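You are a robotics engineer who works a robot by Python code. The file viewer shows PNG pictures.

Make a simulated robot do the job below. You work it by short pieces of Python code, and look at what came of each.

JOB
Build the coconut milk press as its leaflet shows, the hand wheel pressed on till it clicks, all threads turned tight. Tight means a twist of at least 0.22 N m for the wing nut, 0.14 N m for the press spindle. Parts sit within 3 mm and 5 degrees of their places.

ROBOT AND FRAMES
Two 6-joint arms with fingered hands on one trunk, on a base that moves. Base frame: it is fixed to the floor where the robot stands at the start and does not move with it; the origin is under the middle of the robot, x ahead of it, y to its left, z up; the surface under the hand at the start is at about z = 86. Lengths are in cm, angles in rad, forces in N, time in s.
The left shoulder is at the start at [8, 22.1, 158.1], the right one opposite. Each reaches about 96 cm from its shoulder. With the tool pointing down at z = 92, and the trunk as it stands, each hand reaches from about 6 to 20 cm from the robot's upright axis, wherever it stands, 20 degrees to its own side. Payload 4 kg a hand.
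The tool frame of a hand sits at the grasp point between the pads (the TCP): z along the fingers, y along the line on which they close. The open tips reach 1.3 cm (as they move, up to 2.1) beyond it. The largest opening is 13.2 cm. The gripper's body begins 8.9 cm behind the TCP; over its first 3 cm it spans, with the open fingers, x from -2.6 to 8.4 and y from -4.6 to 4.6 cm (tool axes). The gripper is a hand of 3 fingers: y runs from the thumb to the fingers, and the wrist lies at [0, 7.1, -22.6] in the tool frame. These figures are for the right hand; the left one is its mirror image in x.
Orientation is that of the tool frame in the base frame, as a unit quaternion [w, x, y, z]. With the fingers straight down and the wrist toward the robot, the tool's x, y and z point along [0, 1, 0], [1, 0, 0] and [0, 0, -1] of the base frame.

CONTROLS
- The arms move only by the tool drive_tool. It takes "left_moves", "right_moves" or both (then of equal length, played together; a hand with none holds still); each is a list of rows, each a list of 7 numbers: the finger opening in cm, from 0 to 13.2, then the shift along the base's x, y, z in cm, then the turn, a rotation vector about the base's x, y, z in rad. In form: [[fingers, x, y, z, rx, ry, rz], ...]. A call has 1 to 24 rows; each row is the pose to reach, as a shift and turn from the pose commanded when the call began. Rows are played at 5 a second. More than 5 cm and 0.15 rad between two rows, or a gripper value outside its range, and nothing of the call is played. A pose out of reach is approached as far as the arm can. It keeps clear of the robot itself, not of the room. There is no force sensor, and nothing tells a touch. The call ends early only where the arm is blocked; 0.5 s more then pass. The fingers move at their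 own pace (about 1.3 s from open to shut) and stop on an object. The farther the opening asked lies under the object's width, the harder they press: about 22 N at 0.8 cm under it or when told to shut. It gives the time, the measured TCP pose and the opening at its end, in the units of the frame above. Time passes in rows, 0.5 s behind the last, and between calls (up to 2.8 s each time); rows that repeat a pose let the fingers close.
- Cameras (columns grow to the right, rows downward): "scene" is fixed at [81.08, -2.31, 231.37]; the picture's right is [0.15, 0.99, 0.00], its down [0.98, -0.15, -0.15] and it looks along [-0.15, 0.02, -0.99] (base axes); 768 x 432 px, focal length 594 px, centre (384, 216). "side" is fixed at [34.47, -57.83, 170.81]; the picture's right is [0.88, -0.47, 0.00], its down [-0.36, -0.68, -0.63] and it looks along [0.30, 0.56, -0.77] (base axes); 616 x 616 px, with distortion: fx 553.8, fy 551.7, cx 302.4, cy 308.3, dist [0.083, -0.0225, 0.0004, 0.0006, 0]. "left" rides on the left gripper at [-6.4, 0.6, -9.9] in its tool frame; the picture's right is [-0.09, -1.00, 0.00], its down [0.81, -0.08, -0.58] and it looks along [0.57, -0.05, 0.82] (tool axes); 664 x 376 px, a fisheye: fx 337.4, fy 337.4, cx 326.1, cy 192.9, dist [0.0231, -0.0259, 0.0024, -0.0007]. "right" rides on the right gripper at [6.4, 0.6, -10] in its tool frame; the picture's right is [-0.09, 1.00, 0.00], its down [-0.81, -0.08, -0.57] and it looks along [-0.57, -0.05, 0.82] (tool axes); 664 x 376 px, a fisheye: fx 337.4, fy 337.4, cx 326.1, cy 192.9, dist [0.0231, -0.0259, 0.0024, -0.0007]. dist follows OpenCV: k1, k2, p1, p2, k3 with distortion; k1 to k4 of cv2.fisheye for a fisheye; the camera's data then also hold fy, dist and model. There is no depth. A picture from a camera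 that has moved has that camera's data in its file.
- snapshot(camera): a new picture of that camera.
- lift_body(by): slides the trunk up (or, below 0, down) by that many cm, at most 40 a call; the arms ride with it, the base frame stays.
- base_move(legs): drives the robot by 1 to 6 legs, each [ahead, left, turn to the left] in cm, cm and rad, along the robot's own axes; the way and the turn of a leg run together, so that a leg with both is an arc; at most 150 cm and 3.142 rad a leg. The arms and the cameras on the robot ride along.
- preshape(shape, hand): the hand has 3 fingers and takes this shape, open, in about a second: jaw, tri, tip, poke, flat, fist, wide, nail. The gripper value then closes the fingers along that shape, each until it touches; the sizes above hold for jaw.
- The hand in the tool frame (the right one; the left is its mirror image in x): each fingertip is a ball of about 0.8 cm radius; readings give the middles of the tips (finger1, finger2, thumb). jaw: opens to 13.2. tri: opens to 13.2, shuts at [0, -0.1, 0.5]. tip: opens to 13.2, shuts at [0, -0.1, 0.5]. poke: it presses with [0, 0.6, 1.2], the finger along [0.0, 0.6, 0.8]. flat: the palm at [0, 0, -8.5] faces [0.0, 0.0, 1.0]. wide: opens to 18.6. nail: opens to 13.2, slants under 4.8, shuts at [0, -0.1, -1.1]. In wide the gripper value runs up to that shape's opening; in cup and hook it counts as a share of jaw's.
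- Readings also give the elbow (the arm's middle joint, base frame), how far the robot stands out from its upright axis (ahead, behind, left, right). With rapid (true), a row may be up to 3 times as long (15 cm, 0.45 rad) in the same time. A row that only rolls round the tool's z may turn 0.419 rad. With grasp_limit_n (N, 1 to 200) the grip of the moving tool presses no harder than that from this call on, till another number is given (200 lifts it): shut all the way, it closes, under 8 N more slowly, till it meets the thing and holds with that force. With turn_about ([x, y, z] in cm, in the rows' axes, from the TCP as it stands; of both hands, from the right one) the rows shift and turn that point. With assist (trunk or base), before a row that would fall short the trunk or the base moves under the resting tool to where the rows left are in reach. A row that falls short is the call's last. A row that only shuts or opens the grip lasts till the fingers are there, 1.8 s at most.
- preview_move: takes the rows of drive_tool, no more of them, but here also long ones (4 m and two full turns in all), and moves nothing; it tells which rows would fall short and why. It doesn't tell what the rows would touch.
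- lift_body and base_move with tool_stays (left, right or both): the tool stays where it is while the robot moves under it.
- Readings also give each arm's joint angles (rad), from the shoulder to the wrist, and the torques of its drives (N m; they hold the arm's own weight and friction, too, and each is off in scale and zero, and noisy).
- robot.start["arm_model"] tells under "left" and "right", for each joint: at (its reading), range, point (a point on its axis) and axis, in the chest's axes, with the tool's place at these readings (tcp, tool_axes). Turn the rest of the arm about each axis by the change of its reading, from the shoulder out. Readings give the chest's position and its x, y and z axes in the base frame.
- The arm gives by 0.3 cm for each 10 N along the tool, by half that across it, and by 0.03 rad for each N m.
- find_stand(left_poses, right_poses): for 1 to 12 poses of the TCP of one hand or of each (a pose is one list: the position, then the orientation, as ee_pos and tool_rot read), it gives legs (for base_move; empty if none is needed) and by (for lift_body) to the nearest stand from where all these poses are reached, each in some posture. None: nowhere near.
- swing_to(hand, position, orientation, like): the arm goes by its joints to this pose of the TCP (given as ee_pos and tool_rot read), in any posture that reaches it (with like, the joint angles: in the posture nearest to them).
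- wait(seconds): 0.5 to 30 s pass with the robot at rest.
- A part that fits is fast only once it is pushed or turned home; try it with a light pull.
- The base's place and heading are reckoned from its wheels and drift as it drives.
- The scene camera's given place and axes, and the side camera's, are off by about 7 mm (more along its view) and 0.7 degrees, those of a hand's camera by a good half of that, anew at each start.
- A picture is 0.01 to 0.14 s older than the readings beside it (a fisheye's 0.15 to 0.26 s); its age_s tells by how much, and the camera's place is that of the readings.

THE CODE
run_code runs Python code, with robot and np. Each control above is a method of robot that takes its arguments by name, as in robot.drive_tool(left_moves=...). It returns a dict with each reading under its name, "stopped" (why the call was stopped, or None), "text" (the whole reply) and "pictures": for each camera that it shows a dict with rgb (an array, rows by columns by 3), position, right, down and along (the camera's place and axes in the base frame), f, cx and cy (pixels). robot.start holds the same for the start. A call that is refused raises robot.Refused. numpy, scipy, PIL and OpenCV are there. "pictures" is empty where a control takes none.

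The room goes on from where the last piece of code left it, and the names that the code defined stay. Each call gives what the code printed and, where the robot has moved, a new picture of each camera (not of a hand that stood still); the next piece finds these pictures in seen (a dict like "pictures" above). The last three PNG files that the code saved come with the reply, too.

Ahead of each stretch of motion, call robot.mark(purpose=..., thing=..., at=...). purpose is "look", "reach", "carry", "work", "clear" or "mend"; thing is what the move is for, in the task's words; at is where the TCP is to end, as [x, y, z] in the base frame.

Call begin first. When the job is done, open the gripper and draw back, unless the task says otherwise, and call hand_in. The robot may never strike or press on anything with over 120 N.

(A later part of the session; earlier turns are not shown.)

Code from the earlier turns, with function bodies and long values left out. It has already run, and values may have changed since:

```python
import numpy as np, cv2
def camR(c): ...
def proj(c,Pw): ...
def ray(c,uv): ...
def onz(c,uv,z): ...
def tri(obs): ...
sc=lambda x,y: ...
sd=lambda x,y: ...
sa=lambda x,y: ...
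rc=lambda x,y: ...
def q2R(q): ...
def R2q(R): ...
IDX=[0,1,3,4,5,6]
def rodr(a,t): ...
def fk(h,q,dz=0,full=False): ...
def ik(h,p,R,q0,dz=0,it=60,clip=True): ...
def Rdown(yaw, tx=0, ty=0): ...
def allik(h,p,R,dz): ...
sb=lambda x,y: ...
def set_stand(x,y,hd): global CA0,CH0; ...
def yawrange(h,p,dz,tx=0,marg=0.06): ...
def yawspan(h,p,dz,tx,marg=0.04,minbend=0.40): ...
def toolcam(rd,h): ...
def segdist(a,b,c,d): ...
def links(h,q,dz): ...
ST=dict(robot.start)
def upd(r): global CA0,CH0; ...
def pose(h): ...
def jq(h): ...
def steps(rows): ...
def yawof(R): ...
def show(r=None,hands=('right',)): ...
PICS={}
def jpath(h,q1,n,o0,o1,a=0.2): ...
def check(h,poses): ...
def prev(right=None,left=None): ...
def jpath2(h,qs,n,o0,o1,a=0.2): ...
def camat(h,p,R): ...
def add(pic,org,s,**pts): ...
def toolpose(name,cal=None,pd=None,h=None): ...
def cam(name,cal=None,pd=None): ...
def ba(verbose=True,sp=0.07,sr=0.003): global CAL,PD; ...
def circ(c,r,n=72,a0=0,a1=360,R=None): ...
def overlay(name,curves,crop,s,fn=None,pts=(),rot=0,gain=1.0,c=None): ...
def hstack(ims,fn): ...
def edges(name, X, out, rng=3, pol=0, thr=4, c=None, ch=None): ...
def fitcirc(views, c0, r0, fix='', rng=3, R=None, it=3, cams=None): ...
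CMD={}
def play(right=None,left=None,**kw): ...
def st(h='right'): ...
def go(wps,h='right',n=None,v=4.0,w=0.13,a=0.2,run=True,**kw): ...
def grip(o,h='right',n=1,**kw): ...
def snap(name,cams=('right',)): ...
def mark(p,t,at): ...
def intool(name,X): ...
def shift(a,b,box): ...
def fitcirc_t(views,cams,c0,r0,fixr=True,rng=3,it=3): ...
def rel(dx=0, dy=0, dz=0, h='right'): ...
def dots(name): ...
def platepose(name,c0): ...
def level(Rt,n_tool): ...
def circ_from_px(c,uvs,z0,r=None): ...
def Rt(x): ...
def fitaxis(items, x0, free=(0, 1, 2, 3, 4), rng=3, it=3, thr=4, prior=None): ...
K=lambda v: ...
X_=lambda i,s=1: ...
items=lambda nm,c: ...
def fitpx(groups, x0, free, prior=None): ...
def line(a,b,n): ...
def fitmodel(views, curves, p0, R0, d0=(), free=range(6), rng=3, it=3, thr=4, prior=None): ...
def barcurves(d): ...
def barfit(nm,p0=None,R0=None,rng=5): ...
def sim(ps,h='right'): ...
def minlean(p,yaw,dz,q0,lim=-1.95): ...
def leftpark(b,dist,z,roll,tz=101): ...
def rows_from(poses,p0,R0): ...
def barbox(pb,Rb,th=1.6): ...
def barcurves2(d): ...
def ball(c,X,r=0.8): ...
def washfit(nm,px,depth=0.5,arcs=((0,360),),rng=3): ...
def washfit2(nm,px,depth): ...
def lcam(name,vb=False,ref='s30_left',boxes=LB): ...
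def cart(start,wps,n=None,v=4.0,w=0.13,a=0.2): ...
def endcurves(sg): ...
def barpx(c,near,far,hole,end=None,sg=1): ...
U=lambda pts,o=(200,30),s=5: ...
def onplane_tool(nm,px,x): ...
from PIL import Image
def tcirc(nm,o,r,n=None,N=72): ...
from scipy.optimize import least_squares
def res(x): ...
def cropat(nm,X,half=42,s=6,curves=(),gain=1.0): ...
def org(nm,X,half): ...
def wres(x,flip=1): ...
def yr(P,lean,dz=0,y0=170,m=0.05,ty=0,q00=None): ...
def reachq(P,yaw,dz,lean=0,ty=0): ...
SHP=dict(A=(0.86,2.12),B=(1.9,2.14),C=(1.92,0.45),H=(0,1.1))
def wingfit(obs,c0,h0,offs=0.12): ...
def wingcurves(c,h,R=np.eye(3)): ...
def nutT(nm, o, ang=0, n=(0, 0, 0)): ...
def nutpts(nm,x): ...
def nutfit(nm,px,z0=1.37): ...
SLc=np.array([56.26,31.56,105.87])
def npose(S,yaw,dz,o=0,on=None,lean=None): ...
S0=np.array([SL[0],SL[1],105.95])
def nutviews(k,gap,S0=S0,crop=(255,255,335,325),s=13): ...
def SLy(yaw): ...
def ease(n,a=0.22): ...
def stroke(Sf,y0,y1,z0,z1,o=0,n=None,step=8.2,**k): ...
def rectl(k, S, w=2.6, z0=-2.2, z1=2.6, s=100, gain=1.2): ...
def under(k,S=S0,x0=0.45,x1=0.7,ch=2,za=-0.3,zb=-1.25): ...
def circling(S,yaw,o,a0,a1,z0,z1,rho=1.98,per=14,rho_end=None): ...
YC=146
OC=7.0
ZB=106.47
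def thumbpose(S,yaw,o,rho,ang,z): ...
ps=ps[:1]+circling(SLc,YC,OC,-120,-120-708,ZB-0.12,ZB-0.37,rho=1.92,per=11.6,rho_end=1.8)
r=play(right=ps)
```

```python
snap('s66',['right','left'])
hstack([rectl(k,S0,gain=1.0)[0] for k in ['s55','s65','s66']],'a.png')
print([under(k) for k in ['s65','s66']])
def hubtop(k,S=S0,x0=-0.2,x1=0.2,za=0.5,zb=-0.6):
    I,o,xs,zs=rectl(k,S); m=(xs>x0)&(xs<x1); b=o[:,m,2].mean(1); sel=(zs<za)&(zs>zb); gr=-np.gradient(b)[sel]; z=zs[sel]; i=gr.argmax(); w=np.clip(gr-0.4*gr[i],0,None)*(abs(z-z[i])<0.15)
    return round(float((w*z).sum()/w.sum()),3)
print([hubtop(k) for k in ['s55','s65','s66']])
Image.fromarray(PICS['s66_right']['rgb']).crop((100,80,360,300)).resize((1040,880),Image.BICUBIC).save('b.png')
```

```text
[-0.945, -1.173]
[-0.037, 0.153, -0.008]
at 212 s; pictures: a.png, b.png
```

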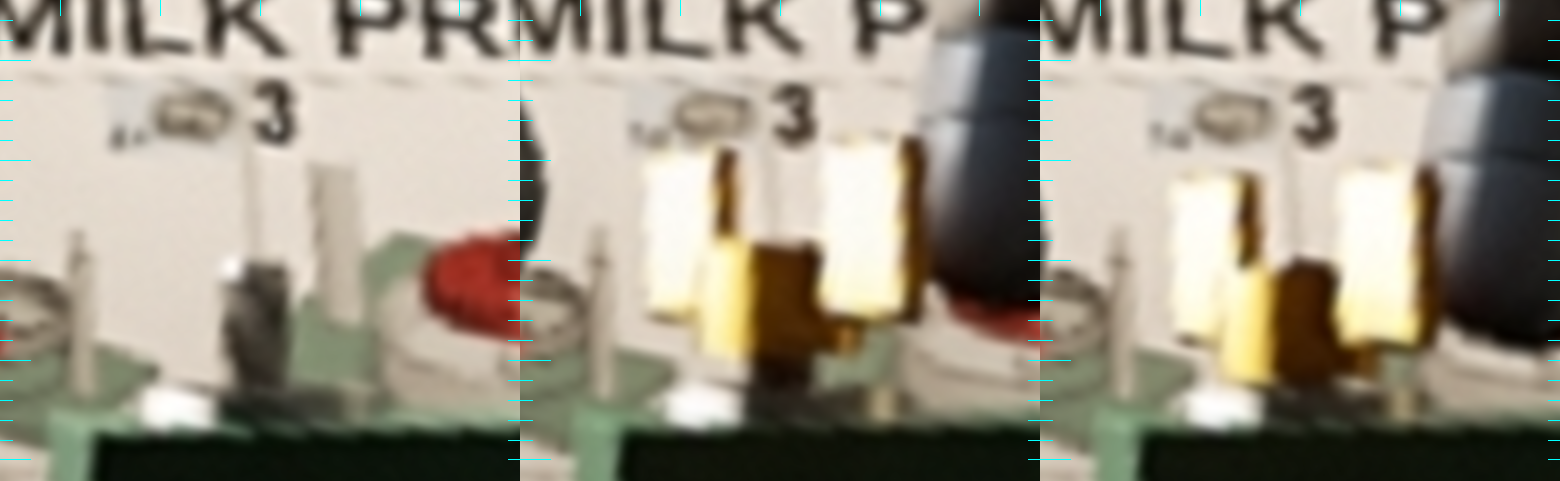

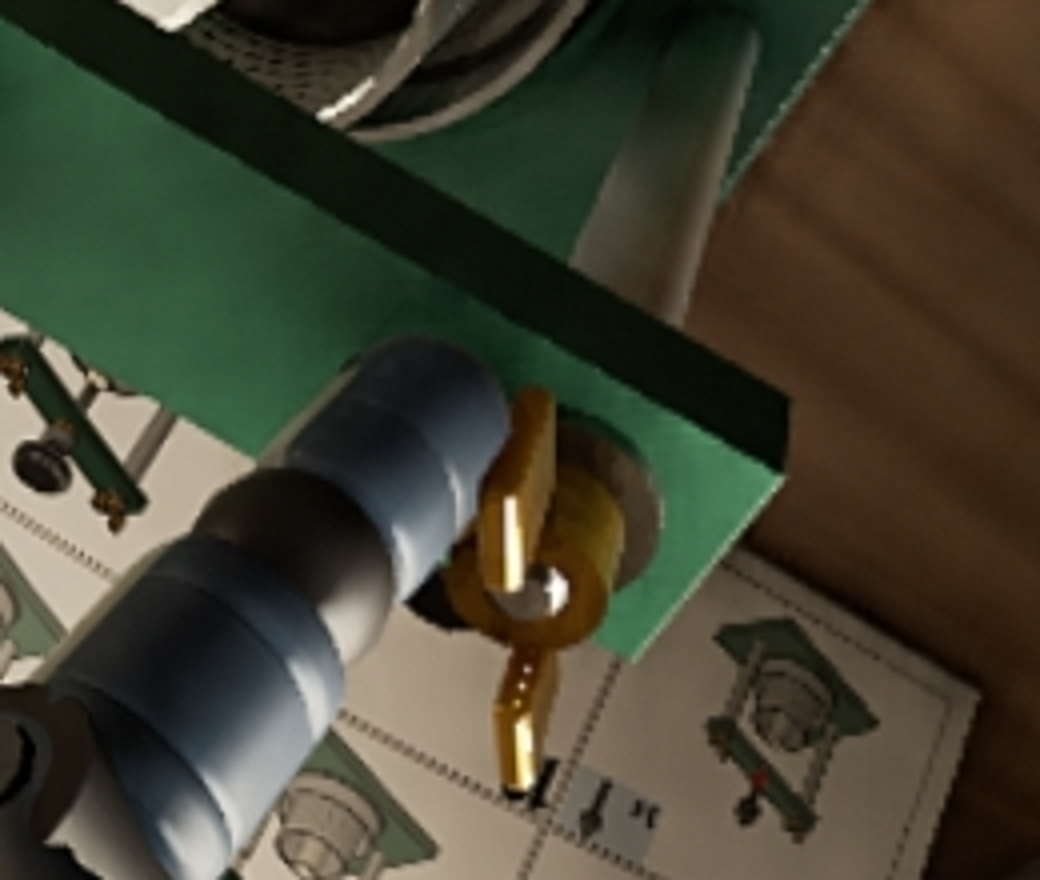

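```python
def wingat(nm,pts,z0,h0):
    # pts: pixel of (sign,key); fit the centre and heading with the underside near z0
    c=cam(nm)
    def res(x):
        P=np.array([[x[0]+s*SHP[k][0]*np.cos(x[3]),x[1]+s*SHP[k][0]*np.sin(x[3]),x[2]+SHP[k][1]] for s,k,_ in pts])
        return np.r_[(proj(c,P)-np.array([u for _,_,u in pts])).ravel(),(x[2]-z0)/0.1*0.5]
    X=onz(c,pts[0][2],z0+2); f=least_squares(res,[X[0],X[1],z0,np.radians(h0)]); x=f.x
    print(nm,'centre',x[:3],'heading %.1f'%np.degrees(x[3]),'rms %.2f'%np.sqrt((f.fun**2).mean()),'tool',intool(nm,x[:3])); return x[:3],np.degrees(x[3])
P4=lambda x,y:np.array([100+x/4,80+y/4])
wingat('s66_right',[(1,'C',P4(533,393)),(1,'B',P4(503,493)),(1,'A',P4(503,587)),(-1,'A',P4(515,705)),(-1,'B',P4(517,787)),(0,'H',P4(527,590))],104.76,228)
wingat('s65_right',[(1,'C',P4(540,392)),(1,'B',P4(513,488)),(1,'A',P4(517,587)),(-1,'A',P4(537,705)),(-1,'B',P4(540,787)),(0,'H',P4(542,585))],105.0,228)
print(CMD['right'][0],pose('right')[0])
```

```text
s66_right centre [ 56.558  31.841 104.676] heading 223.0 rms 1.02 tool [-2.19  -3.907  1.784]
s65_right centre [ 56.479  31.679 105.053] heading 225.7 rms 1.09 tool [-2.246 -3.767  1.866]
[ 51.998  32.348 106.46 ] [ 52.1   32.22 106.47]
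at 212 s; pictures: none, as the robot has not moved
```

```python
ONg=np.array([-0.08,0.27,1.45])
def gpose(S,yaw,zb,o): # nut's underside at commanded height zb
    R=Rdown(yaw); return (np.array([S[0],S[1],zb])-R@ONg,R,o)
ps=circling(SLc,YC,OC,-108,-374,ZB-0.37,ZB-0.46,rho=1.9,per=13,rho_end=1.8)
last=ps[-1]; ZN=104.62
tgt=gpose(SLy(221),221,ZN,3.0)
# thumb's own path: out and round to the grip's side, while the hand turns and narrows
ps2=[]
for f in ease(11,0.25):
    yaw=YC+(221-YC)*f; o=OC+(3.0-OC)*np.clip((f-0.0)/0.9,0,1); S=SLc+(SLy(221)-SLc)*f
    rho=1.8+1.6*np.sin(np.pi*min(1,f*1.0))**0.7*0.6+(2.74-1.8)*min(1,f*3); ang=-14+(41+14)*f
    ps2.append(thumbpose(S,yaw,o,rho,ang,ZB-0.46+(tgt[0][2]-0.36-(ZB-0.46))*f))
print(ps2[-1][0],tgt[0]); ps2[-1]=tgt
for p,R,o in ps2:
    print((p+R@[0,-(o/2+0.9),0]-SLc)[:2].round(1),[round(np.linalg.norm((p+R@[x,o/2+0.8,0]-SLc)[:2]),1) for x in (1.2,-1.2)],end=' | ')
al=[ps[-1]]; q=sim(ps+ps2); print(len(ps+ps2),q.min(0).round(2),q.max(0).round(2),steps(rows_from(ps+ps2,CMD['right'][0],CMD['right'][1])))
```

```text
[ 56.618  31.84  106.07 ] [ 56.67  31.78 106.07]
[ 2.  -0.4] [np.float64(6.6), np.float64(6.9)] | [ 2.5 -0.3] [np.float64(5.8), np.float64(6.1)] | [ 3.1 -0. ] [np.float64(4.7), np.float64(5.2)] | [3.6 0.3] [np.float64(3.7), np.float64(4.3)] | [3.6 0.7] [np.float64(3.1), np.float64(3.7)] | [3.6 1.1] [np.float64(2.6), np.float64(3.1)] | [3.4 1.4] [np.float64(2.2), np.float64(2.7)] | [3.1 1.7] [np.float64(2.0), np.float64(2.3)] | [2.7 1.9] [np.float64(1.8), np.float64(2.0)] | [2.4 1.9] [np.float64(2.0), np.float64(2.0)] | [2.2 1.8] [np.float64(2.3), np.float64(2.1)] | 21 [-0.97  0.56  0.79 -0.72 -1.86 -2.88  0.  ] [-0.79  0.88  1.36 -0.18 -1.24 -1.51  0.01] (np.float64(0.87), np.float64(0.145))
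at 212 s; pictures: none, as the robot has not moved
```

```python
def regrip(start,S1,yaw1,zb,o1=3.0,n=11,omid=5.2):
    p0,R0,o0=start; y0=yawof(R0)%360; tgt=gpose(S1,yaw1,zb,o1); c0=p0+R0@ONg; c1=tgt[0]+tgt[1]@ONg; out=[]
    for f in ease(n,0.25):
        R=Rdown(y0+(yaw1-y0)*f); g=min(1,f/0.55); g=np.sin(g*np.pi/2)
        o=np.interp(f,[0,0.3,0.72,1],[max(o0,omid),max(omid,o0-0.8),omid,o1])
        out.append((c0+(c1-c0)*g-R@ONg,R,o))
    return out
ps2=regrip(ps[-1],SLy(221),221,ZN)
for p,R,o in ps2:
    print([round(float(np.linalg.norm((p+R@[x,y,0]-SLc)[:2])),1) for x,y in ((0,-o/2-0.9),(1.2,o/2+0.8),(-1.2,o/2+0.8))],end=' | ')
print(steps(rows_from(ps+ps2,CMD['right'][0],CMD['right'][1])))
mark('work','wing nut',ps2[-1][0])
r=play(right=ps+ps2); st(); print(r['stopped'],ST['right_joint torques'],ST['right_fingertips'])
```

```text
[2.1, 6.7, 6.9] | [2.7, 5.9, 6.1] | [3.4, 4.8, 5.1] | [3.9, 4.0, 4.2] | [4.1, 3.6, 3.7] | [4.1, 3.4, 3.4] | [4.0, 3.3, 3.2] | [3.7, 3.0, 3.0] | [3.3, 2.6, 2.6] | [3.0, 2.4, 2.3] | [2.9, 2.3, 2.1] | (np.float64(0.88), np.float64(0.145))
t 216.8 right [ 56.75  31.74 106.12] yaw -139.2 err [ 0.08 -0.04  0.05] [-1.  3. -3.] open 2.86 q [-0.78  0.56  1.36 -0.18 -1.24 -2.88] chest 150.21
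None [-0.9, 20.1, 0.18, 8.58, -0.21, 0.3, -0.09] [[1.2, 2.11, 0.5], [-1.23, 2.14, 0.53], [0.0, -2.1, 0.28]]
at 217 s; pictures: scene, right, side
```

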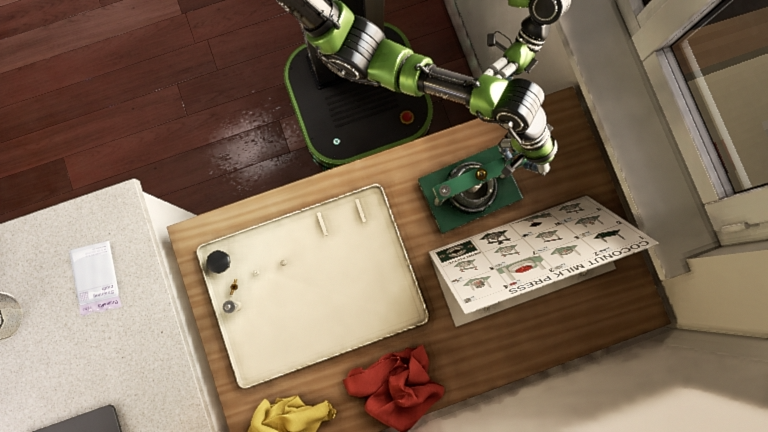

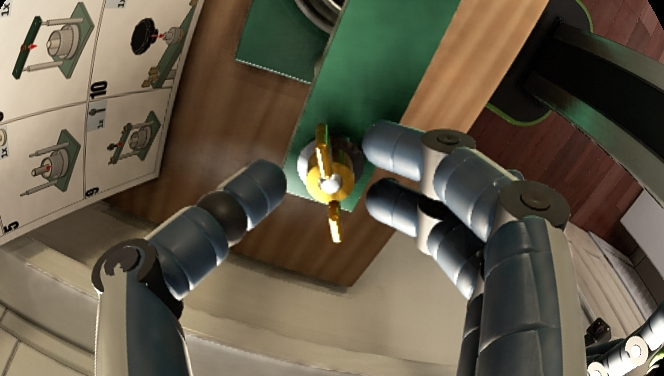

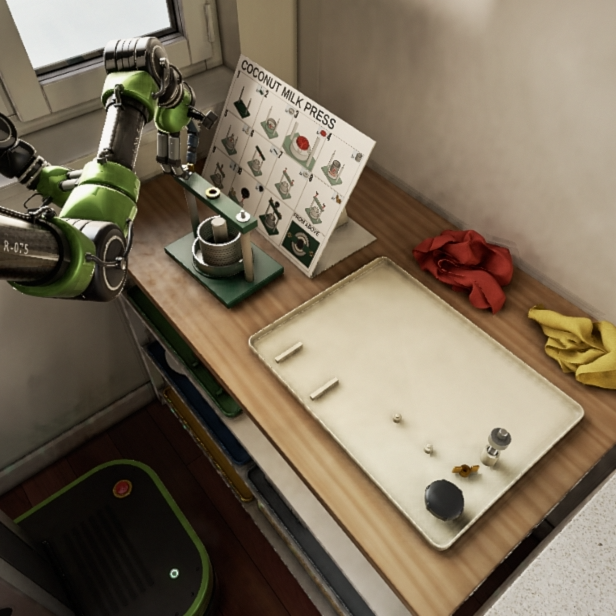

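```python
snap('s67',['right','left'])
hstack([rectl(k,S0,gain=1.0)[0] for k in ['s66','s67']],'a.png')
overlay('s67_right',nutT('s67_right',ONg,5),(250,105,410,265),6,'b.png',gain=1.2)
```

```text
at 217 s; pictures: a.png, b.png
```

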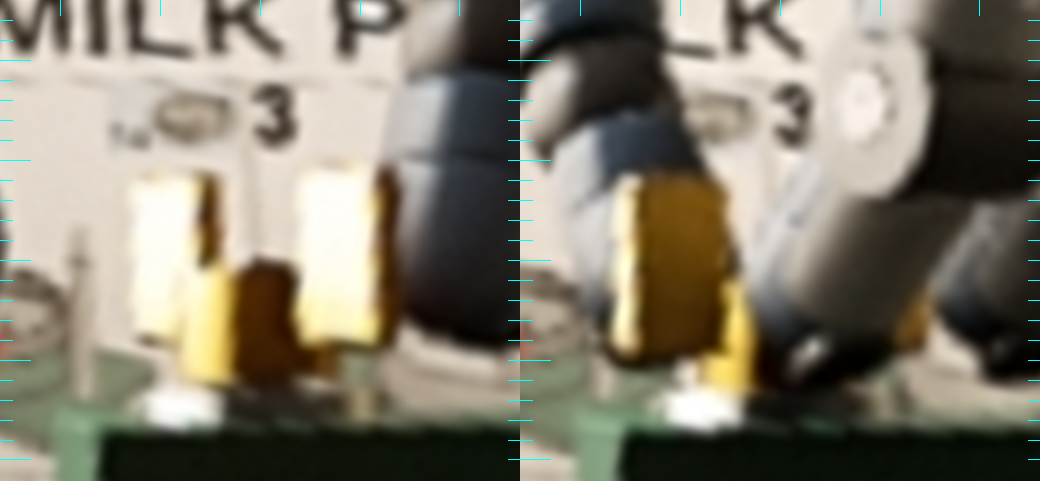

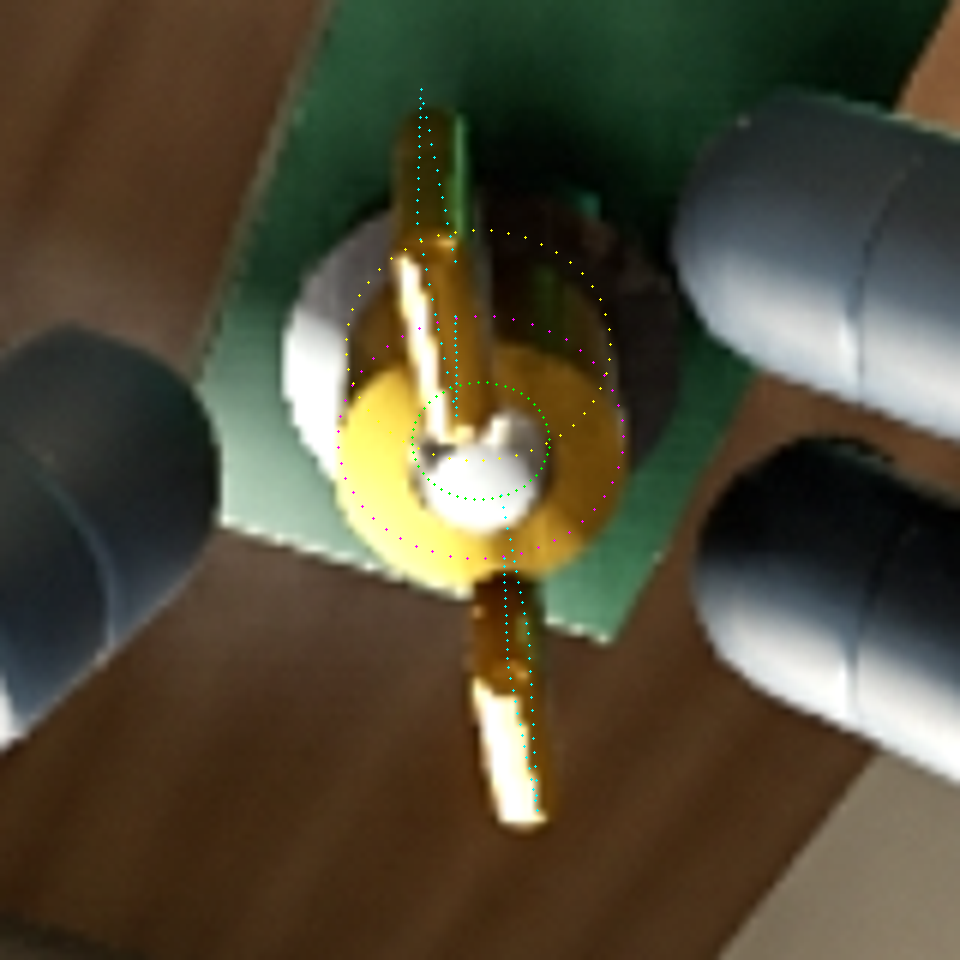

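```python
c2=Rdown(221)@np.array([-0.07,0,0])
def SLy2(yaw): return SLy(yaw)+c2*np.clip((yaw-150)/71,0,1)
def gstroke(Sf,y0,y1,zb0,zb1,o=0,step=8.0):
    n=2
    while np.abs(np.diff(np.r_[0,ease(n)])).max()*abs(y1-y0)>step: n+=1
    return [gpose(Sf(y0+(y1-y0)*f),y0+(y1-y0)*f,zb0+(zb1-zb0)*f,o) for f in ease(n)]
play(right=[gpose(SLy2(221),221,ZN+0.03,0)]*4,grasp_limit_n=200); st(); print(ST['right_joint torques'],ST['right_fingertips'])
snap('s68',['right'])
ps=gstroke(SLy2,221,178,ZN+0.03,ZN+0.02)
mark('work','wing nut',ps[-1][0])
r=play(right=ps); st(); print(r['stopped'],ST['right_joint torques'],ST['right_fingertips'])
```

```text
t 219.2 right [ 56.75  31.79 106.07] yaw -139.3 err [ 0.13 -0.04 -0.03] [-1.  7. -5.] open 0.79 q [-0.79  0.57  1.35 -0.18 -1.25 -2.88] chest 150.21
[-0.73, 20.68, -0.24, 9.22, -0.29, 0.08, -0.08] [[1.23, 0.8, 0.5], [-1.21, 1.09, 0.51], [0.05, -1.14, 0.36]]
t 221.1 right [ 56.67  31.48 106.07] yaw 177.6 err [ 0.14 -0.02 -0.02] [ 6.  6. -8.] open 0.78 q [-0.85  0.65  1.21 -0.6  -1.5  -2.12] chest 150.3
None [-2.12, 22.67, -0.03, 8.45, -0.29, -0.6, -0.08] [[1.28, 0.73, 0.43], [-1.21, 1.09, 0.51], [0.05, -1.14, 0.36]]
at 221 s; pictures: scene, right, side
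```

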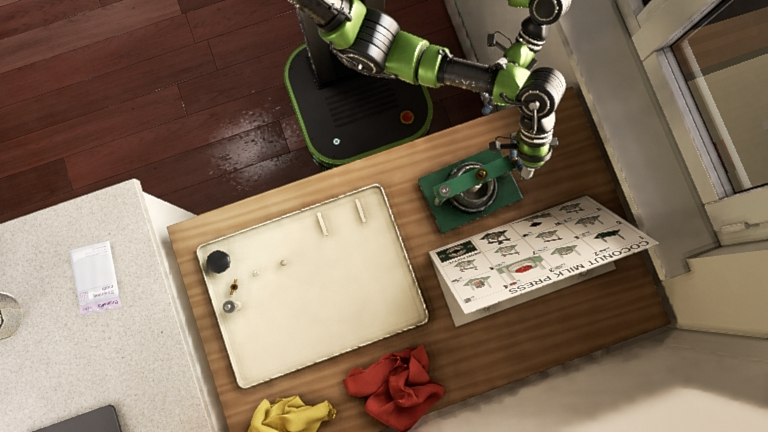

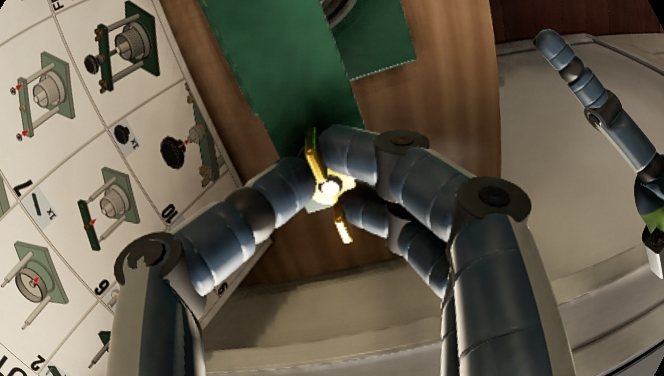

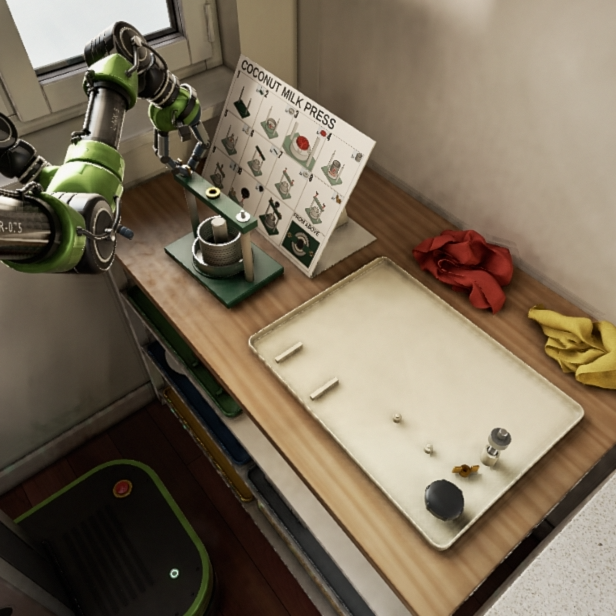

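```python
snap('s69',['right','left'])
hstack([overlay(k+'_right',nutT(k+'_right',ONg+[-0.08,0,-0.05],3)[:1],(250,105,410,265),5,gain=1.3) for k in ['s68','s69']],'b.png')
hstack([rectl(k,S0,gain=1.0)[0] for k in ['s67','s69']],'a.png')
```

```text
at 221 s; pictures: b.png, a.png
```

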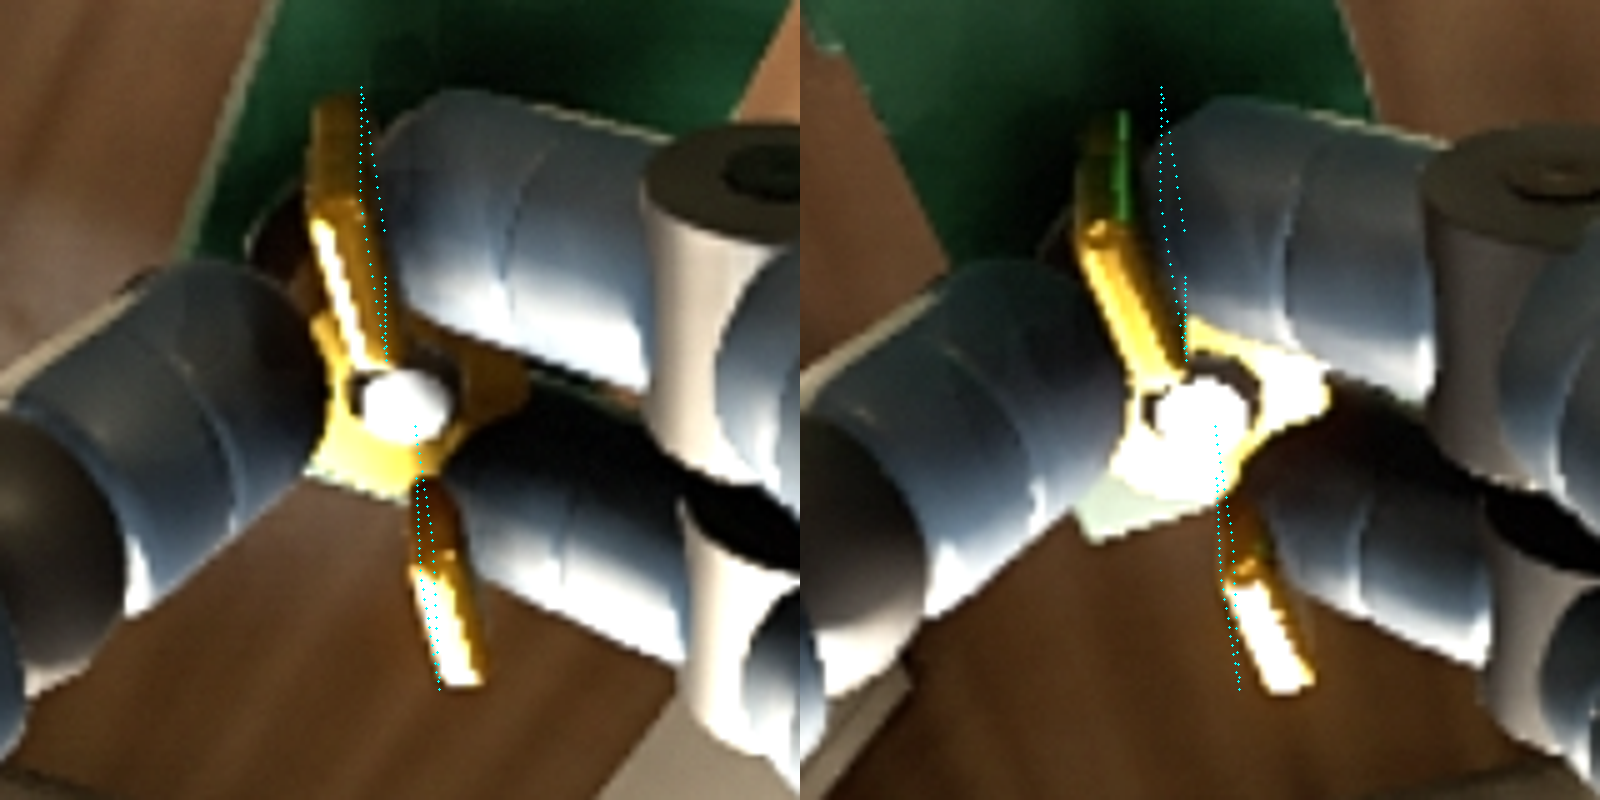

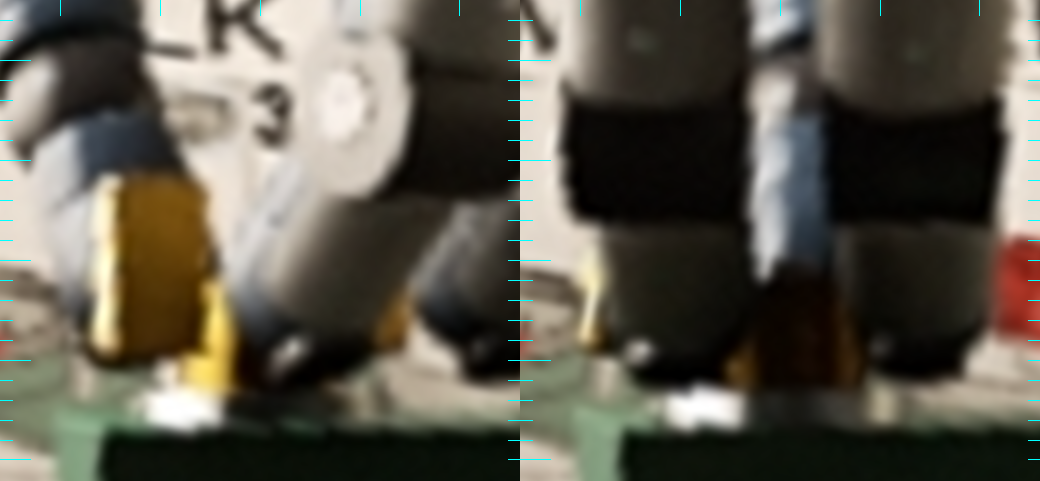

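```python
ps=gstroke(SLy2,178,150,ZN+0.02,ZN+0.01)
r=play(right=ps); st(); print(r['stopped'],ST['right_joint torques'],ST['right_fingertips'])
```

```text
t 222.5 right [ 56.65  31.4  106.1 ] yaw 149.9 err [0.2  0.04 0.02] [ 3.  6. -2.] open 0.79 q [-0.87  0.76  1.02 -0.7  -1.73 -1.69] chest 150.32
None [-1.31, 22.9, -0.29, 7.67, -0.21, -0.56, 0.03] [[1.21, 0.66, 0.46], [-1.19, 1.16, 0.47], [0.05, -1.14, 0.36]]
at 223 s; pictures: scene, right, side
```

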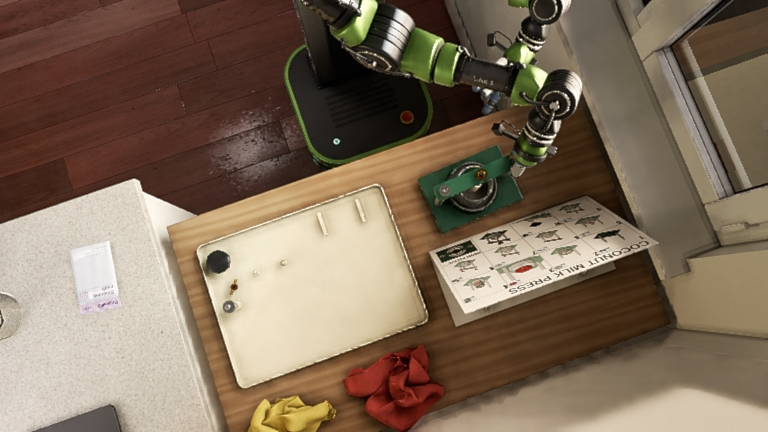

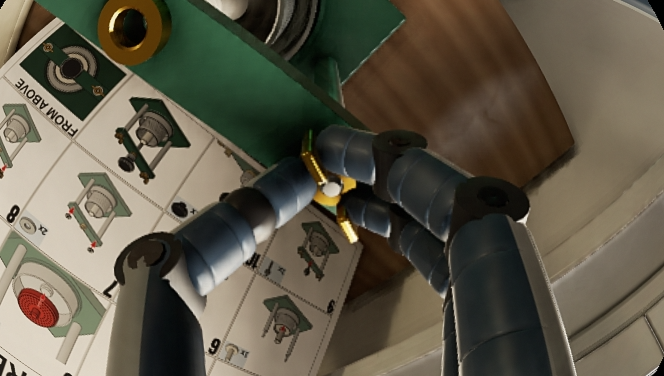

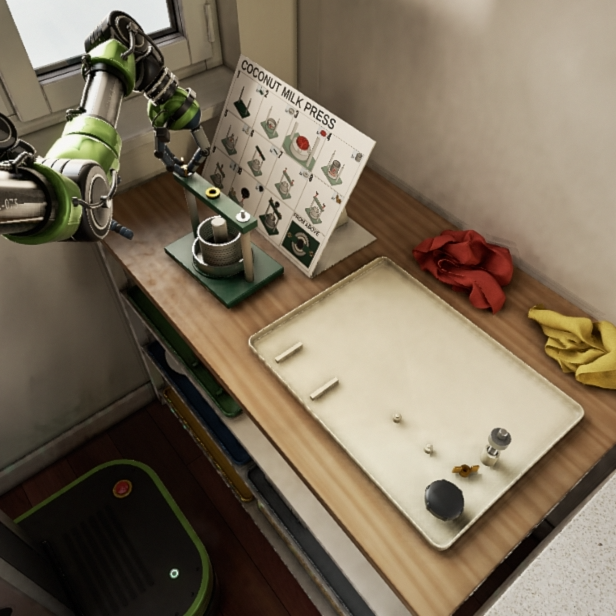

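```python
snap('s70',['right','left'])
hstack([overlay(k+'_right',nutT(k+'_right',ONg+[-0.08,0,-0.05],14)[:1],(250,105,410,265),5,gain=1.3) for k in ['s69','s70']],'b.png')
hstack([rectl(k,S0,gain=1.0)[0] for k in ['s69','s70']],'a.png')
```

```text
at 223 s; pictures: b.png, a.png
```

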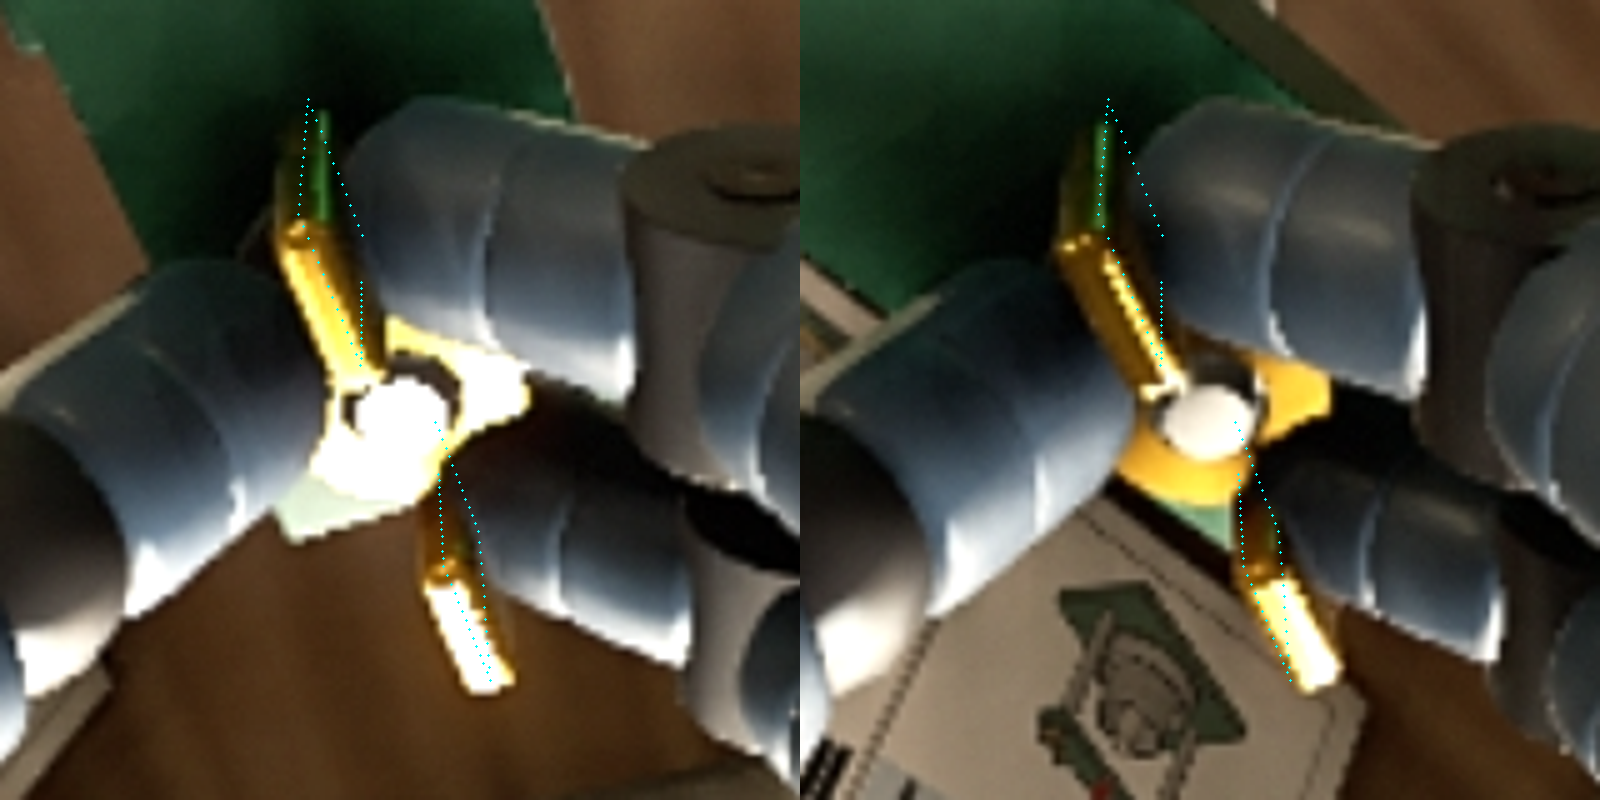

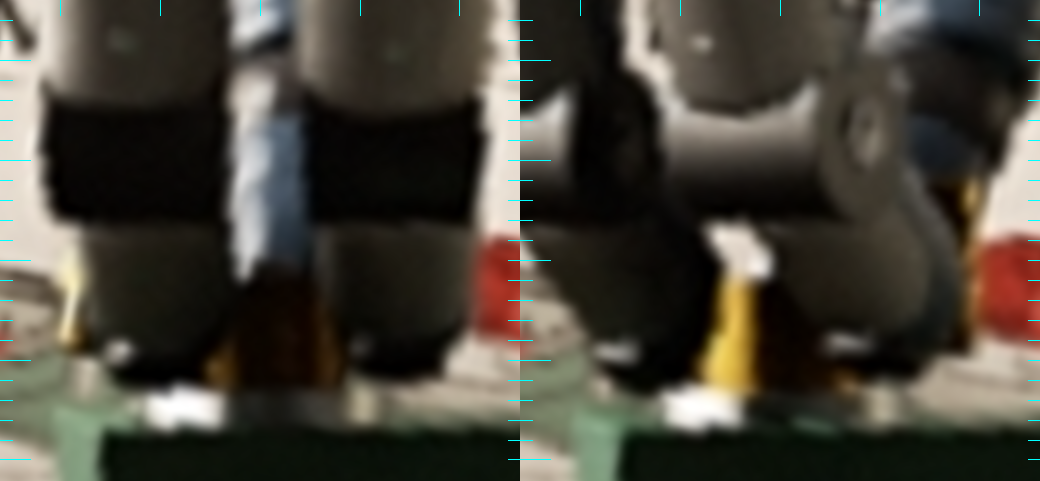

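```python
ps=gstroke(SLy2,150,120,ZN+0.01,ZN); print(sim(ps)[-1].round(2))
r=play(right=ps); st(); print(r['stopped'],ST['right_joint torques'],ST['right_fingertips'])
```

```text
[-0.86  0.9   0.74 -0.64 -1.96 -1.2   0.  ]
t 224.0 right [ 56.01  31.03 106.07] yaw 120.1 err [-0.32 -0.26 -0.  ] [-1.  4.  2.] open 0.71 q [-0.86  0.9   0.75 -0.64 -1.96 -1.21] chest 150.31
None [1.0, 25.49, -0.01, 8.25, -0.89, 0.58, 0.78] [[1.26, 0.27, 0.14], [-1.23, 1.43, 0.52], [-0.01, -0.95, 0.22]]
at 224 s; pictures: scene, right, side
```

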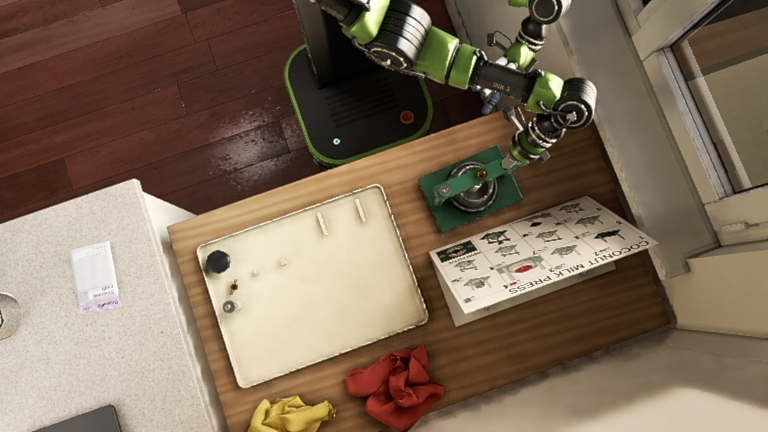

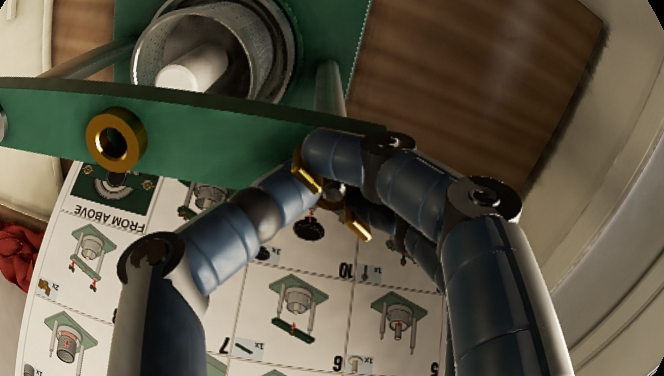

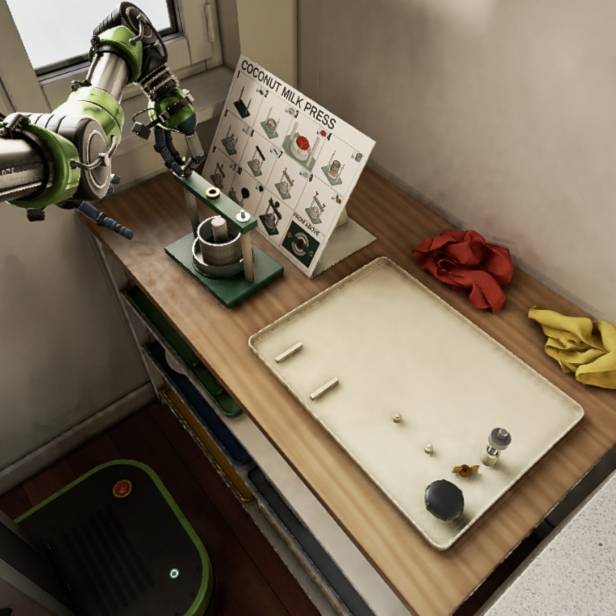

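```python
snap('s71',['right','left'])
hstack([overlay(k+'_right',nutT(k+'_right',ONg+[-0.1,0,-0.08],19)[:1],(250,105,410,265),5,gain=1.6) for k in ['s70','s71']],'b.png')
hstack([rectl(k,S0,gain=1.0)[0] for k in ['s63','s71']],'a.png')
```

```text
at 224 s; pictures: b.png, a.png
```

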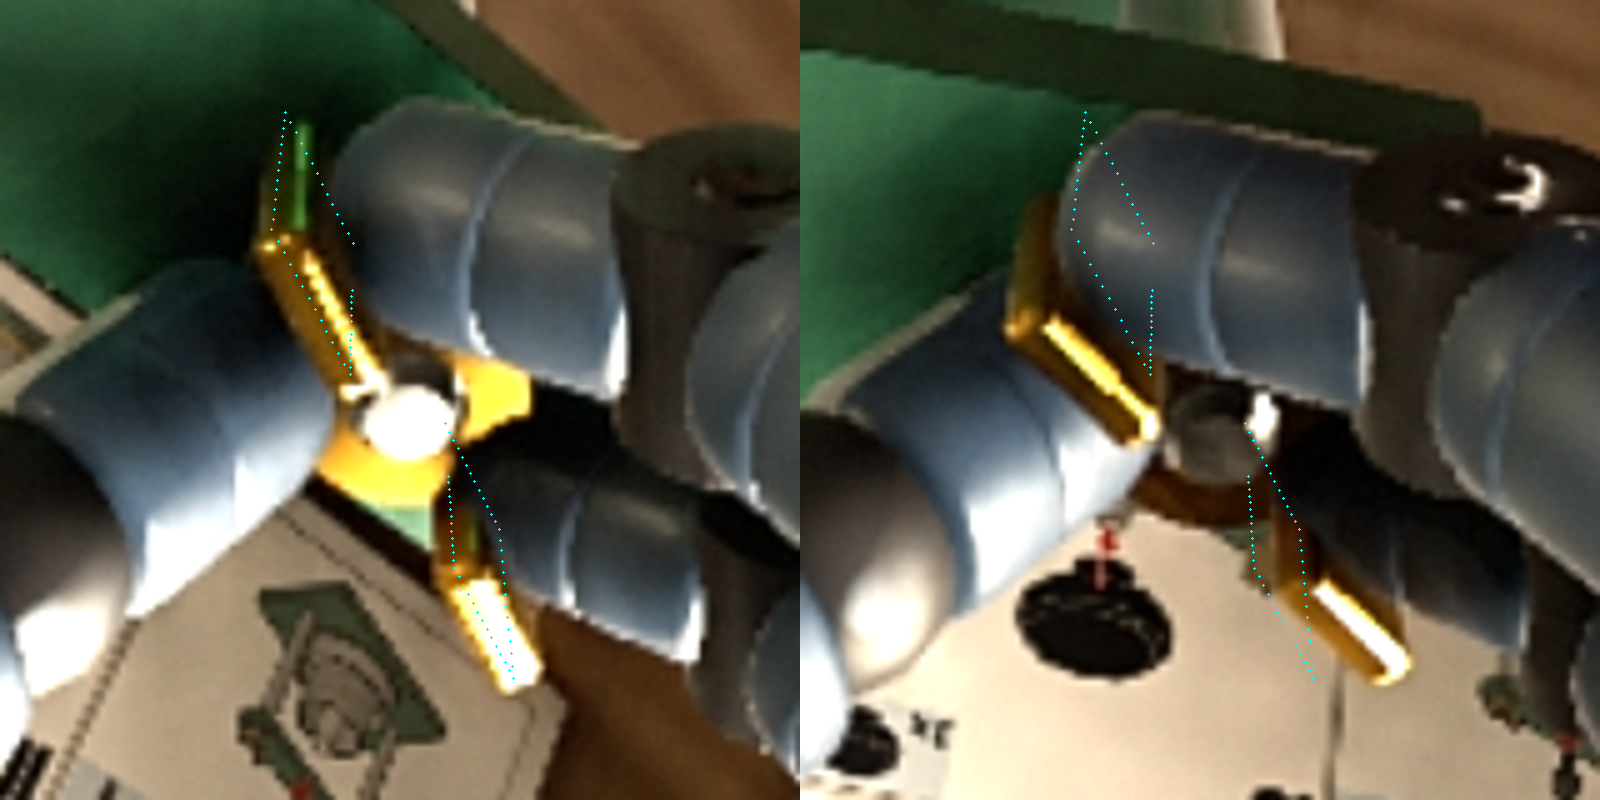

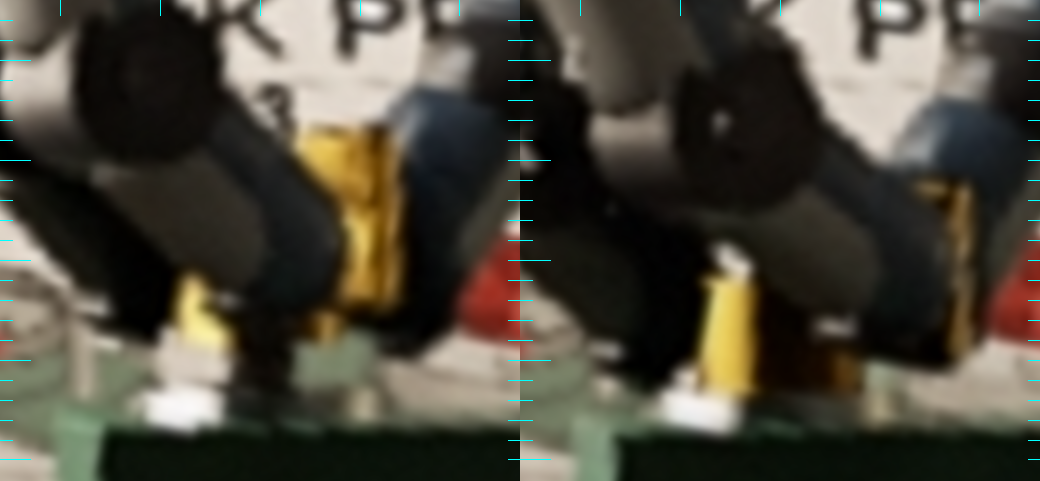

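```python
P5=lambda x,y,dx=0:np.array([250+(x-dx)/5,105+y/5])
for nm,dx,L in [('s70_right',0,[(1,'C',287,127),(1,'B',280,248),(1,'A',372,388),(-1,'A',465,585),(-1,'B',520,680),(0,'H',405,405)]),('s71_right',800,[(1,'C',1045,198),(1,'B',1025,325),(1,'A',1142,435),(-1,'A',1305,592),(-1,'B',1393,672),(0,'H',1220,428)])]:
    wingat(nm,[(s,k,P5(x,y,dx)) for s,k,x,y in L],104.63,250)
    x=nutfit(nm,np.array([P5(x,y,dx) for s,k,x,y in L]))
p,R=toolpose('s71_right'); tips=np.array(ST['right_fingertips'])
def ball(nm,o,r=0.8):
    p,R=toolpose(nm); X=p+R@o; d=X-cam(nm)['position']; d/=np.linalg.norm(d); u=np.cross(d,[0,0,1]); u/=np.linalg.norm(u); v=np.cross(d,u); a=np.linspace(0,6.28,40)
    return X+r*(np.outer(np.cos(a),u)+np.outer(np.sin(a),v))
overlay('s71_right',nutT('s71_right',x[:3],np.degrees(x[3]),(x[4],x[5],0))[:2]+[ball('s71_right',t) for t in tips],(250,105,410,265),6,'a.png',gain=2.2)
def JT(q):
    pp,RR,pts,axs=fk('right',q,0,True); pp=pp+RR@np.array([0,0.3,0.5])
    return np.array([np.r_[np.cross(a,pp-x)/100,a] for x,a in zip(pts,axs)])
T71=np.array(ST['right_joint torques'])[IDX]; Q71=jq('right'); print(JT(Q71).round(3))
```

```text
s70_right centre [ 56.494  31.767 104.822] heading 259.2 rms 1.11 tool [-0.24  0.31  1.28]
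s70_right base in tool [-0.17   0.244  1.134] ang 18.6 tilt x 2.7 y -0.7 rms 1.37
s71_right centre [ 56.291  31.63  104.677] heading 245.5 rms 0.48 tool [-0.55   0.377  1.392]
s71_right base in tool [-0.485  0.38   1.284] ang 34.8 tilt x 0.0 y -0.3 rms 0.93
[[ 0.514 -0.364  0.002  0.003 -0.001 -1.   ]
 [ 0.222  0.387  0.627  0.865 -0.501  0.003]
 [ 0.12   0.21   0.31   0.865 -0.501  0.003]
 [-0.194  0.118 -0.058  0.499  0.863  0.079]
 [ 0.137  0.174 -0.024  0.668 -0.441  0.599]
 [ 0.083  0.048 -0.     0.322 -0.555 -0.767]]
at 224 s; pictures: a.png
```

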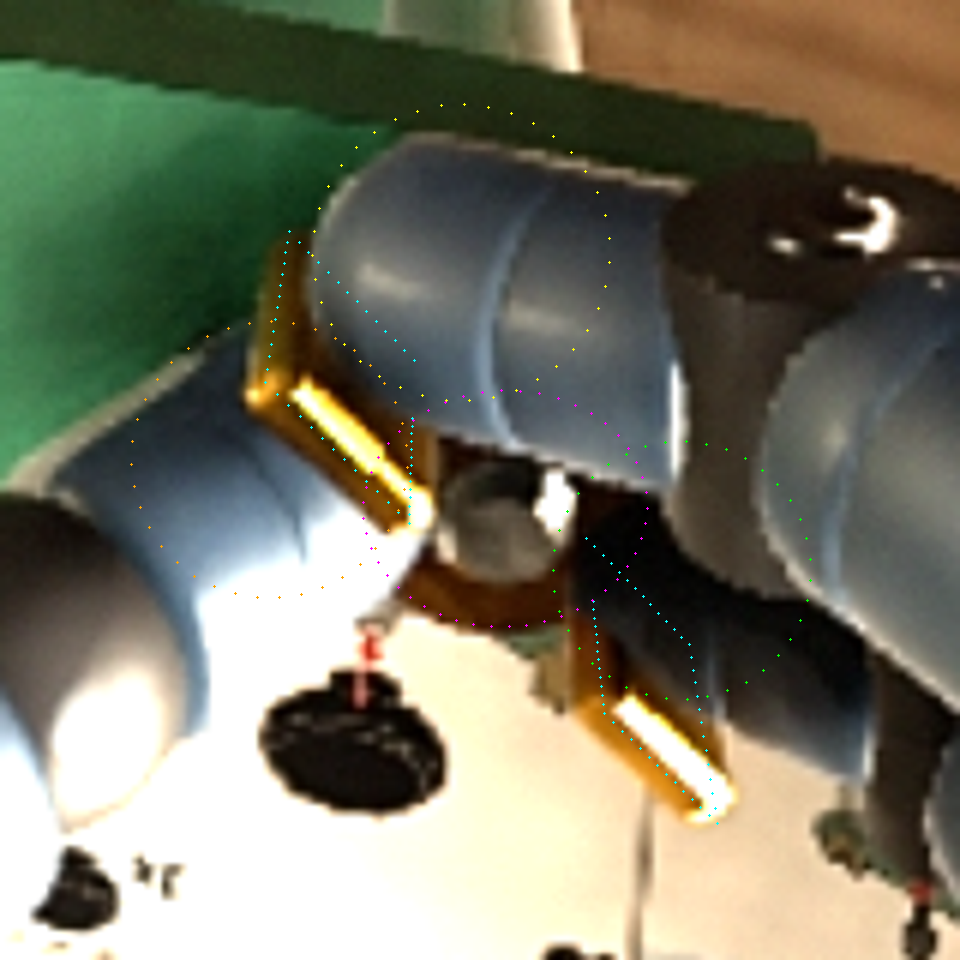

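```python
WH=np.array([68.7,-40.6,89.5])
ims=[overlay('s50_right',[circ(WH,2.7),circ(WH-[0,0,1],2.7)],(0,0,220,130),5,gain=1.5),]
hstack(ims,'a.png')
hstack([cropat('s14_right',WH,75,5,[circ(WH,2.7)],1.6),cropat('s0_right',WH,60,6.25,[circ(WH,2.7)],1.6)],'b.png')
hstack([cropat('s48_side',WH,35,10,[circ(WH,2.7)],1.6),cropat('s48_scene',WH,25,14,[circ(WH,2.7)],1.6)],'c.png')
```

```text
at 224 s; pictures: a.png, b.png, c.png
```

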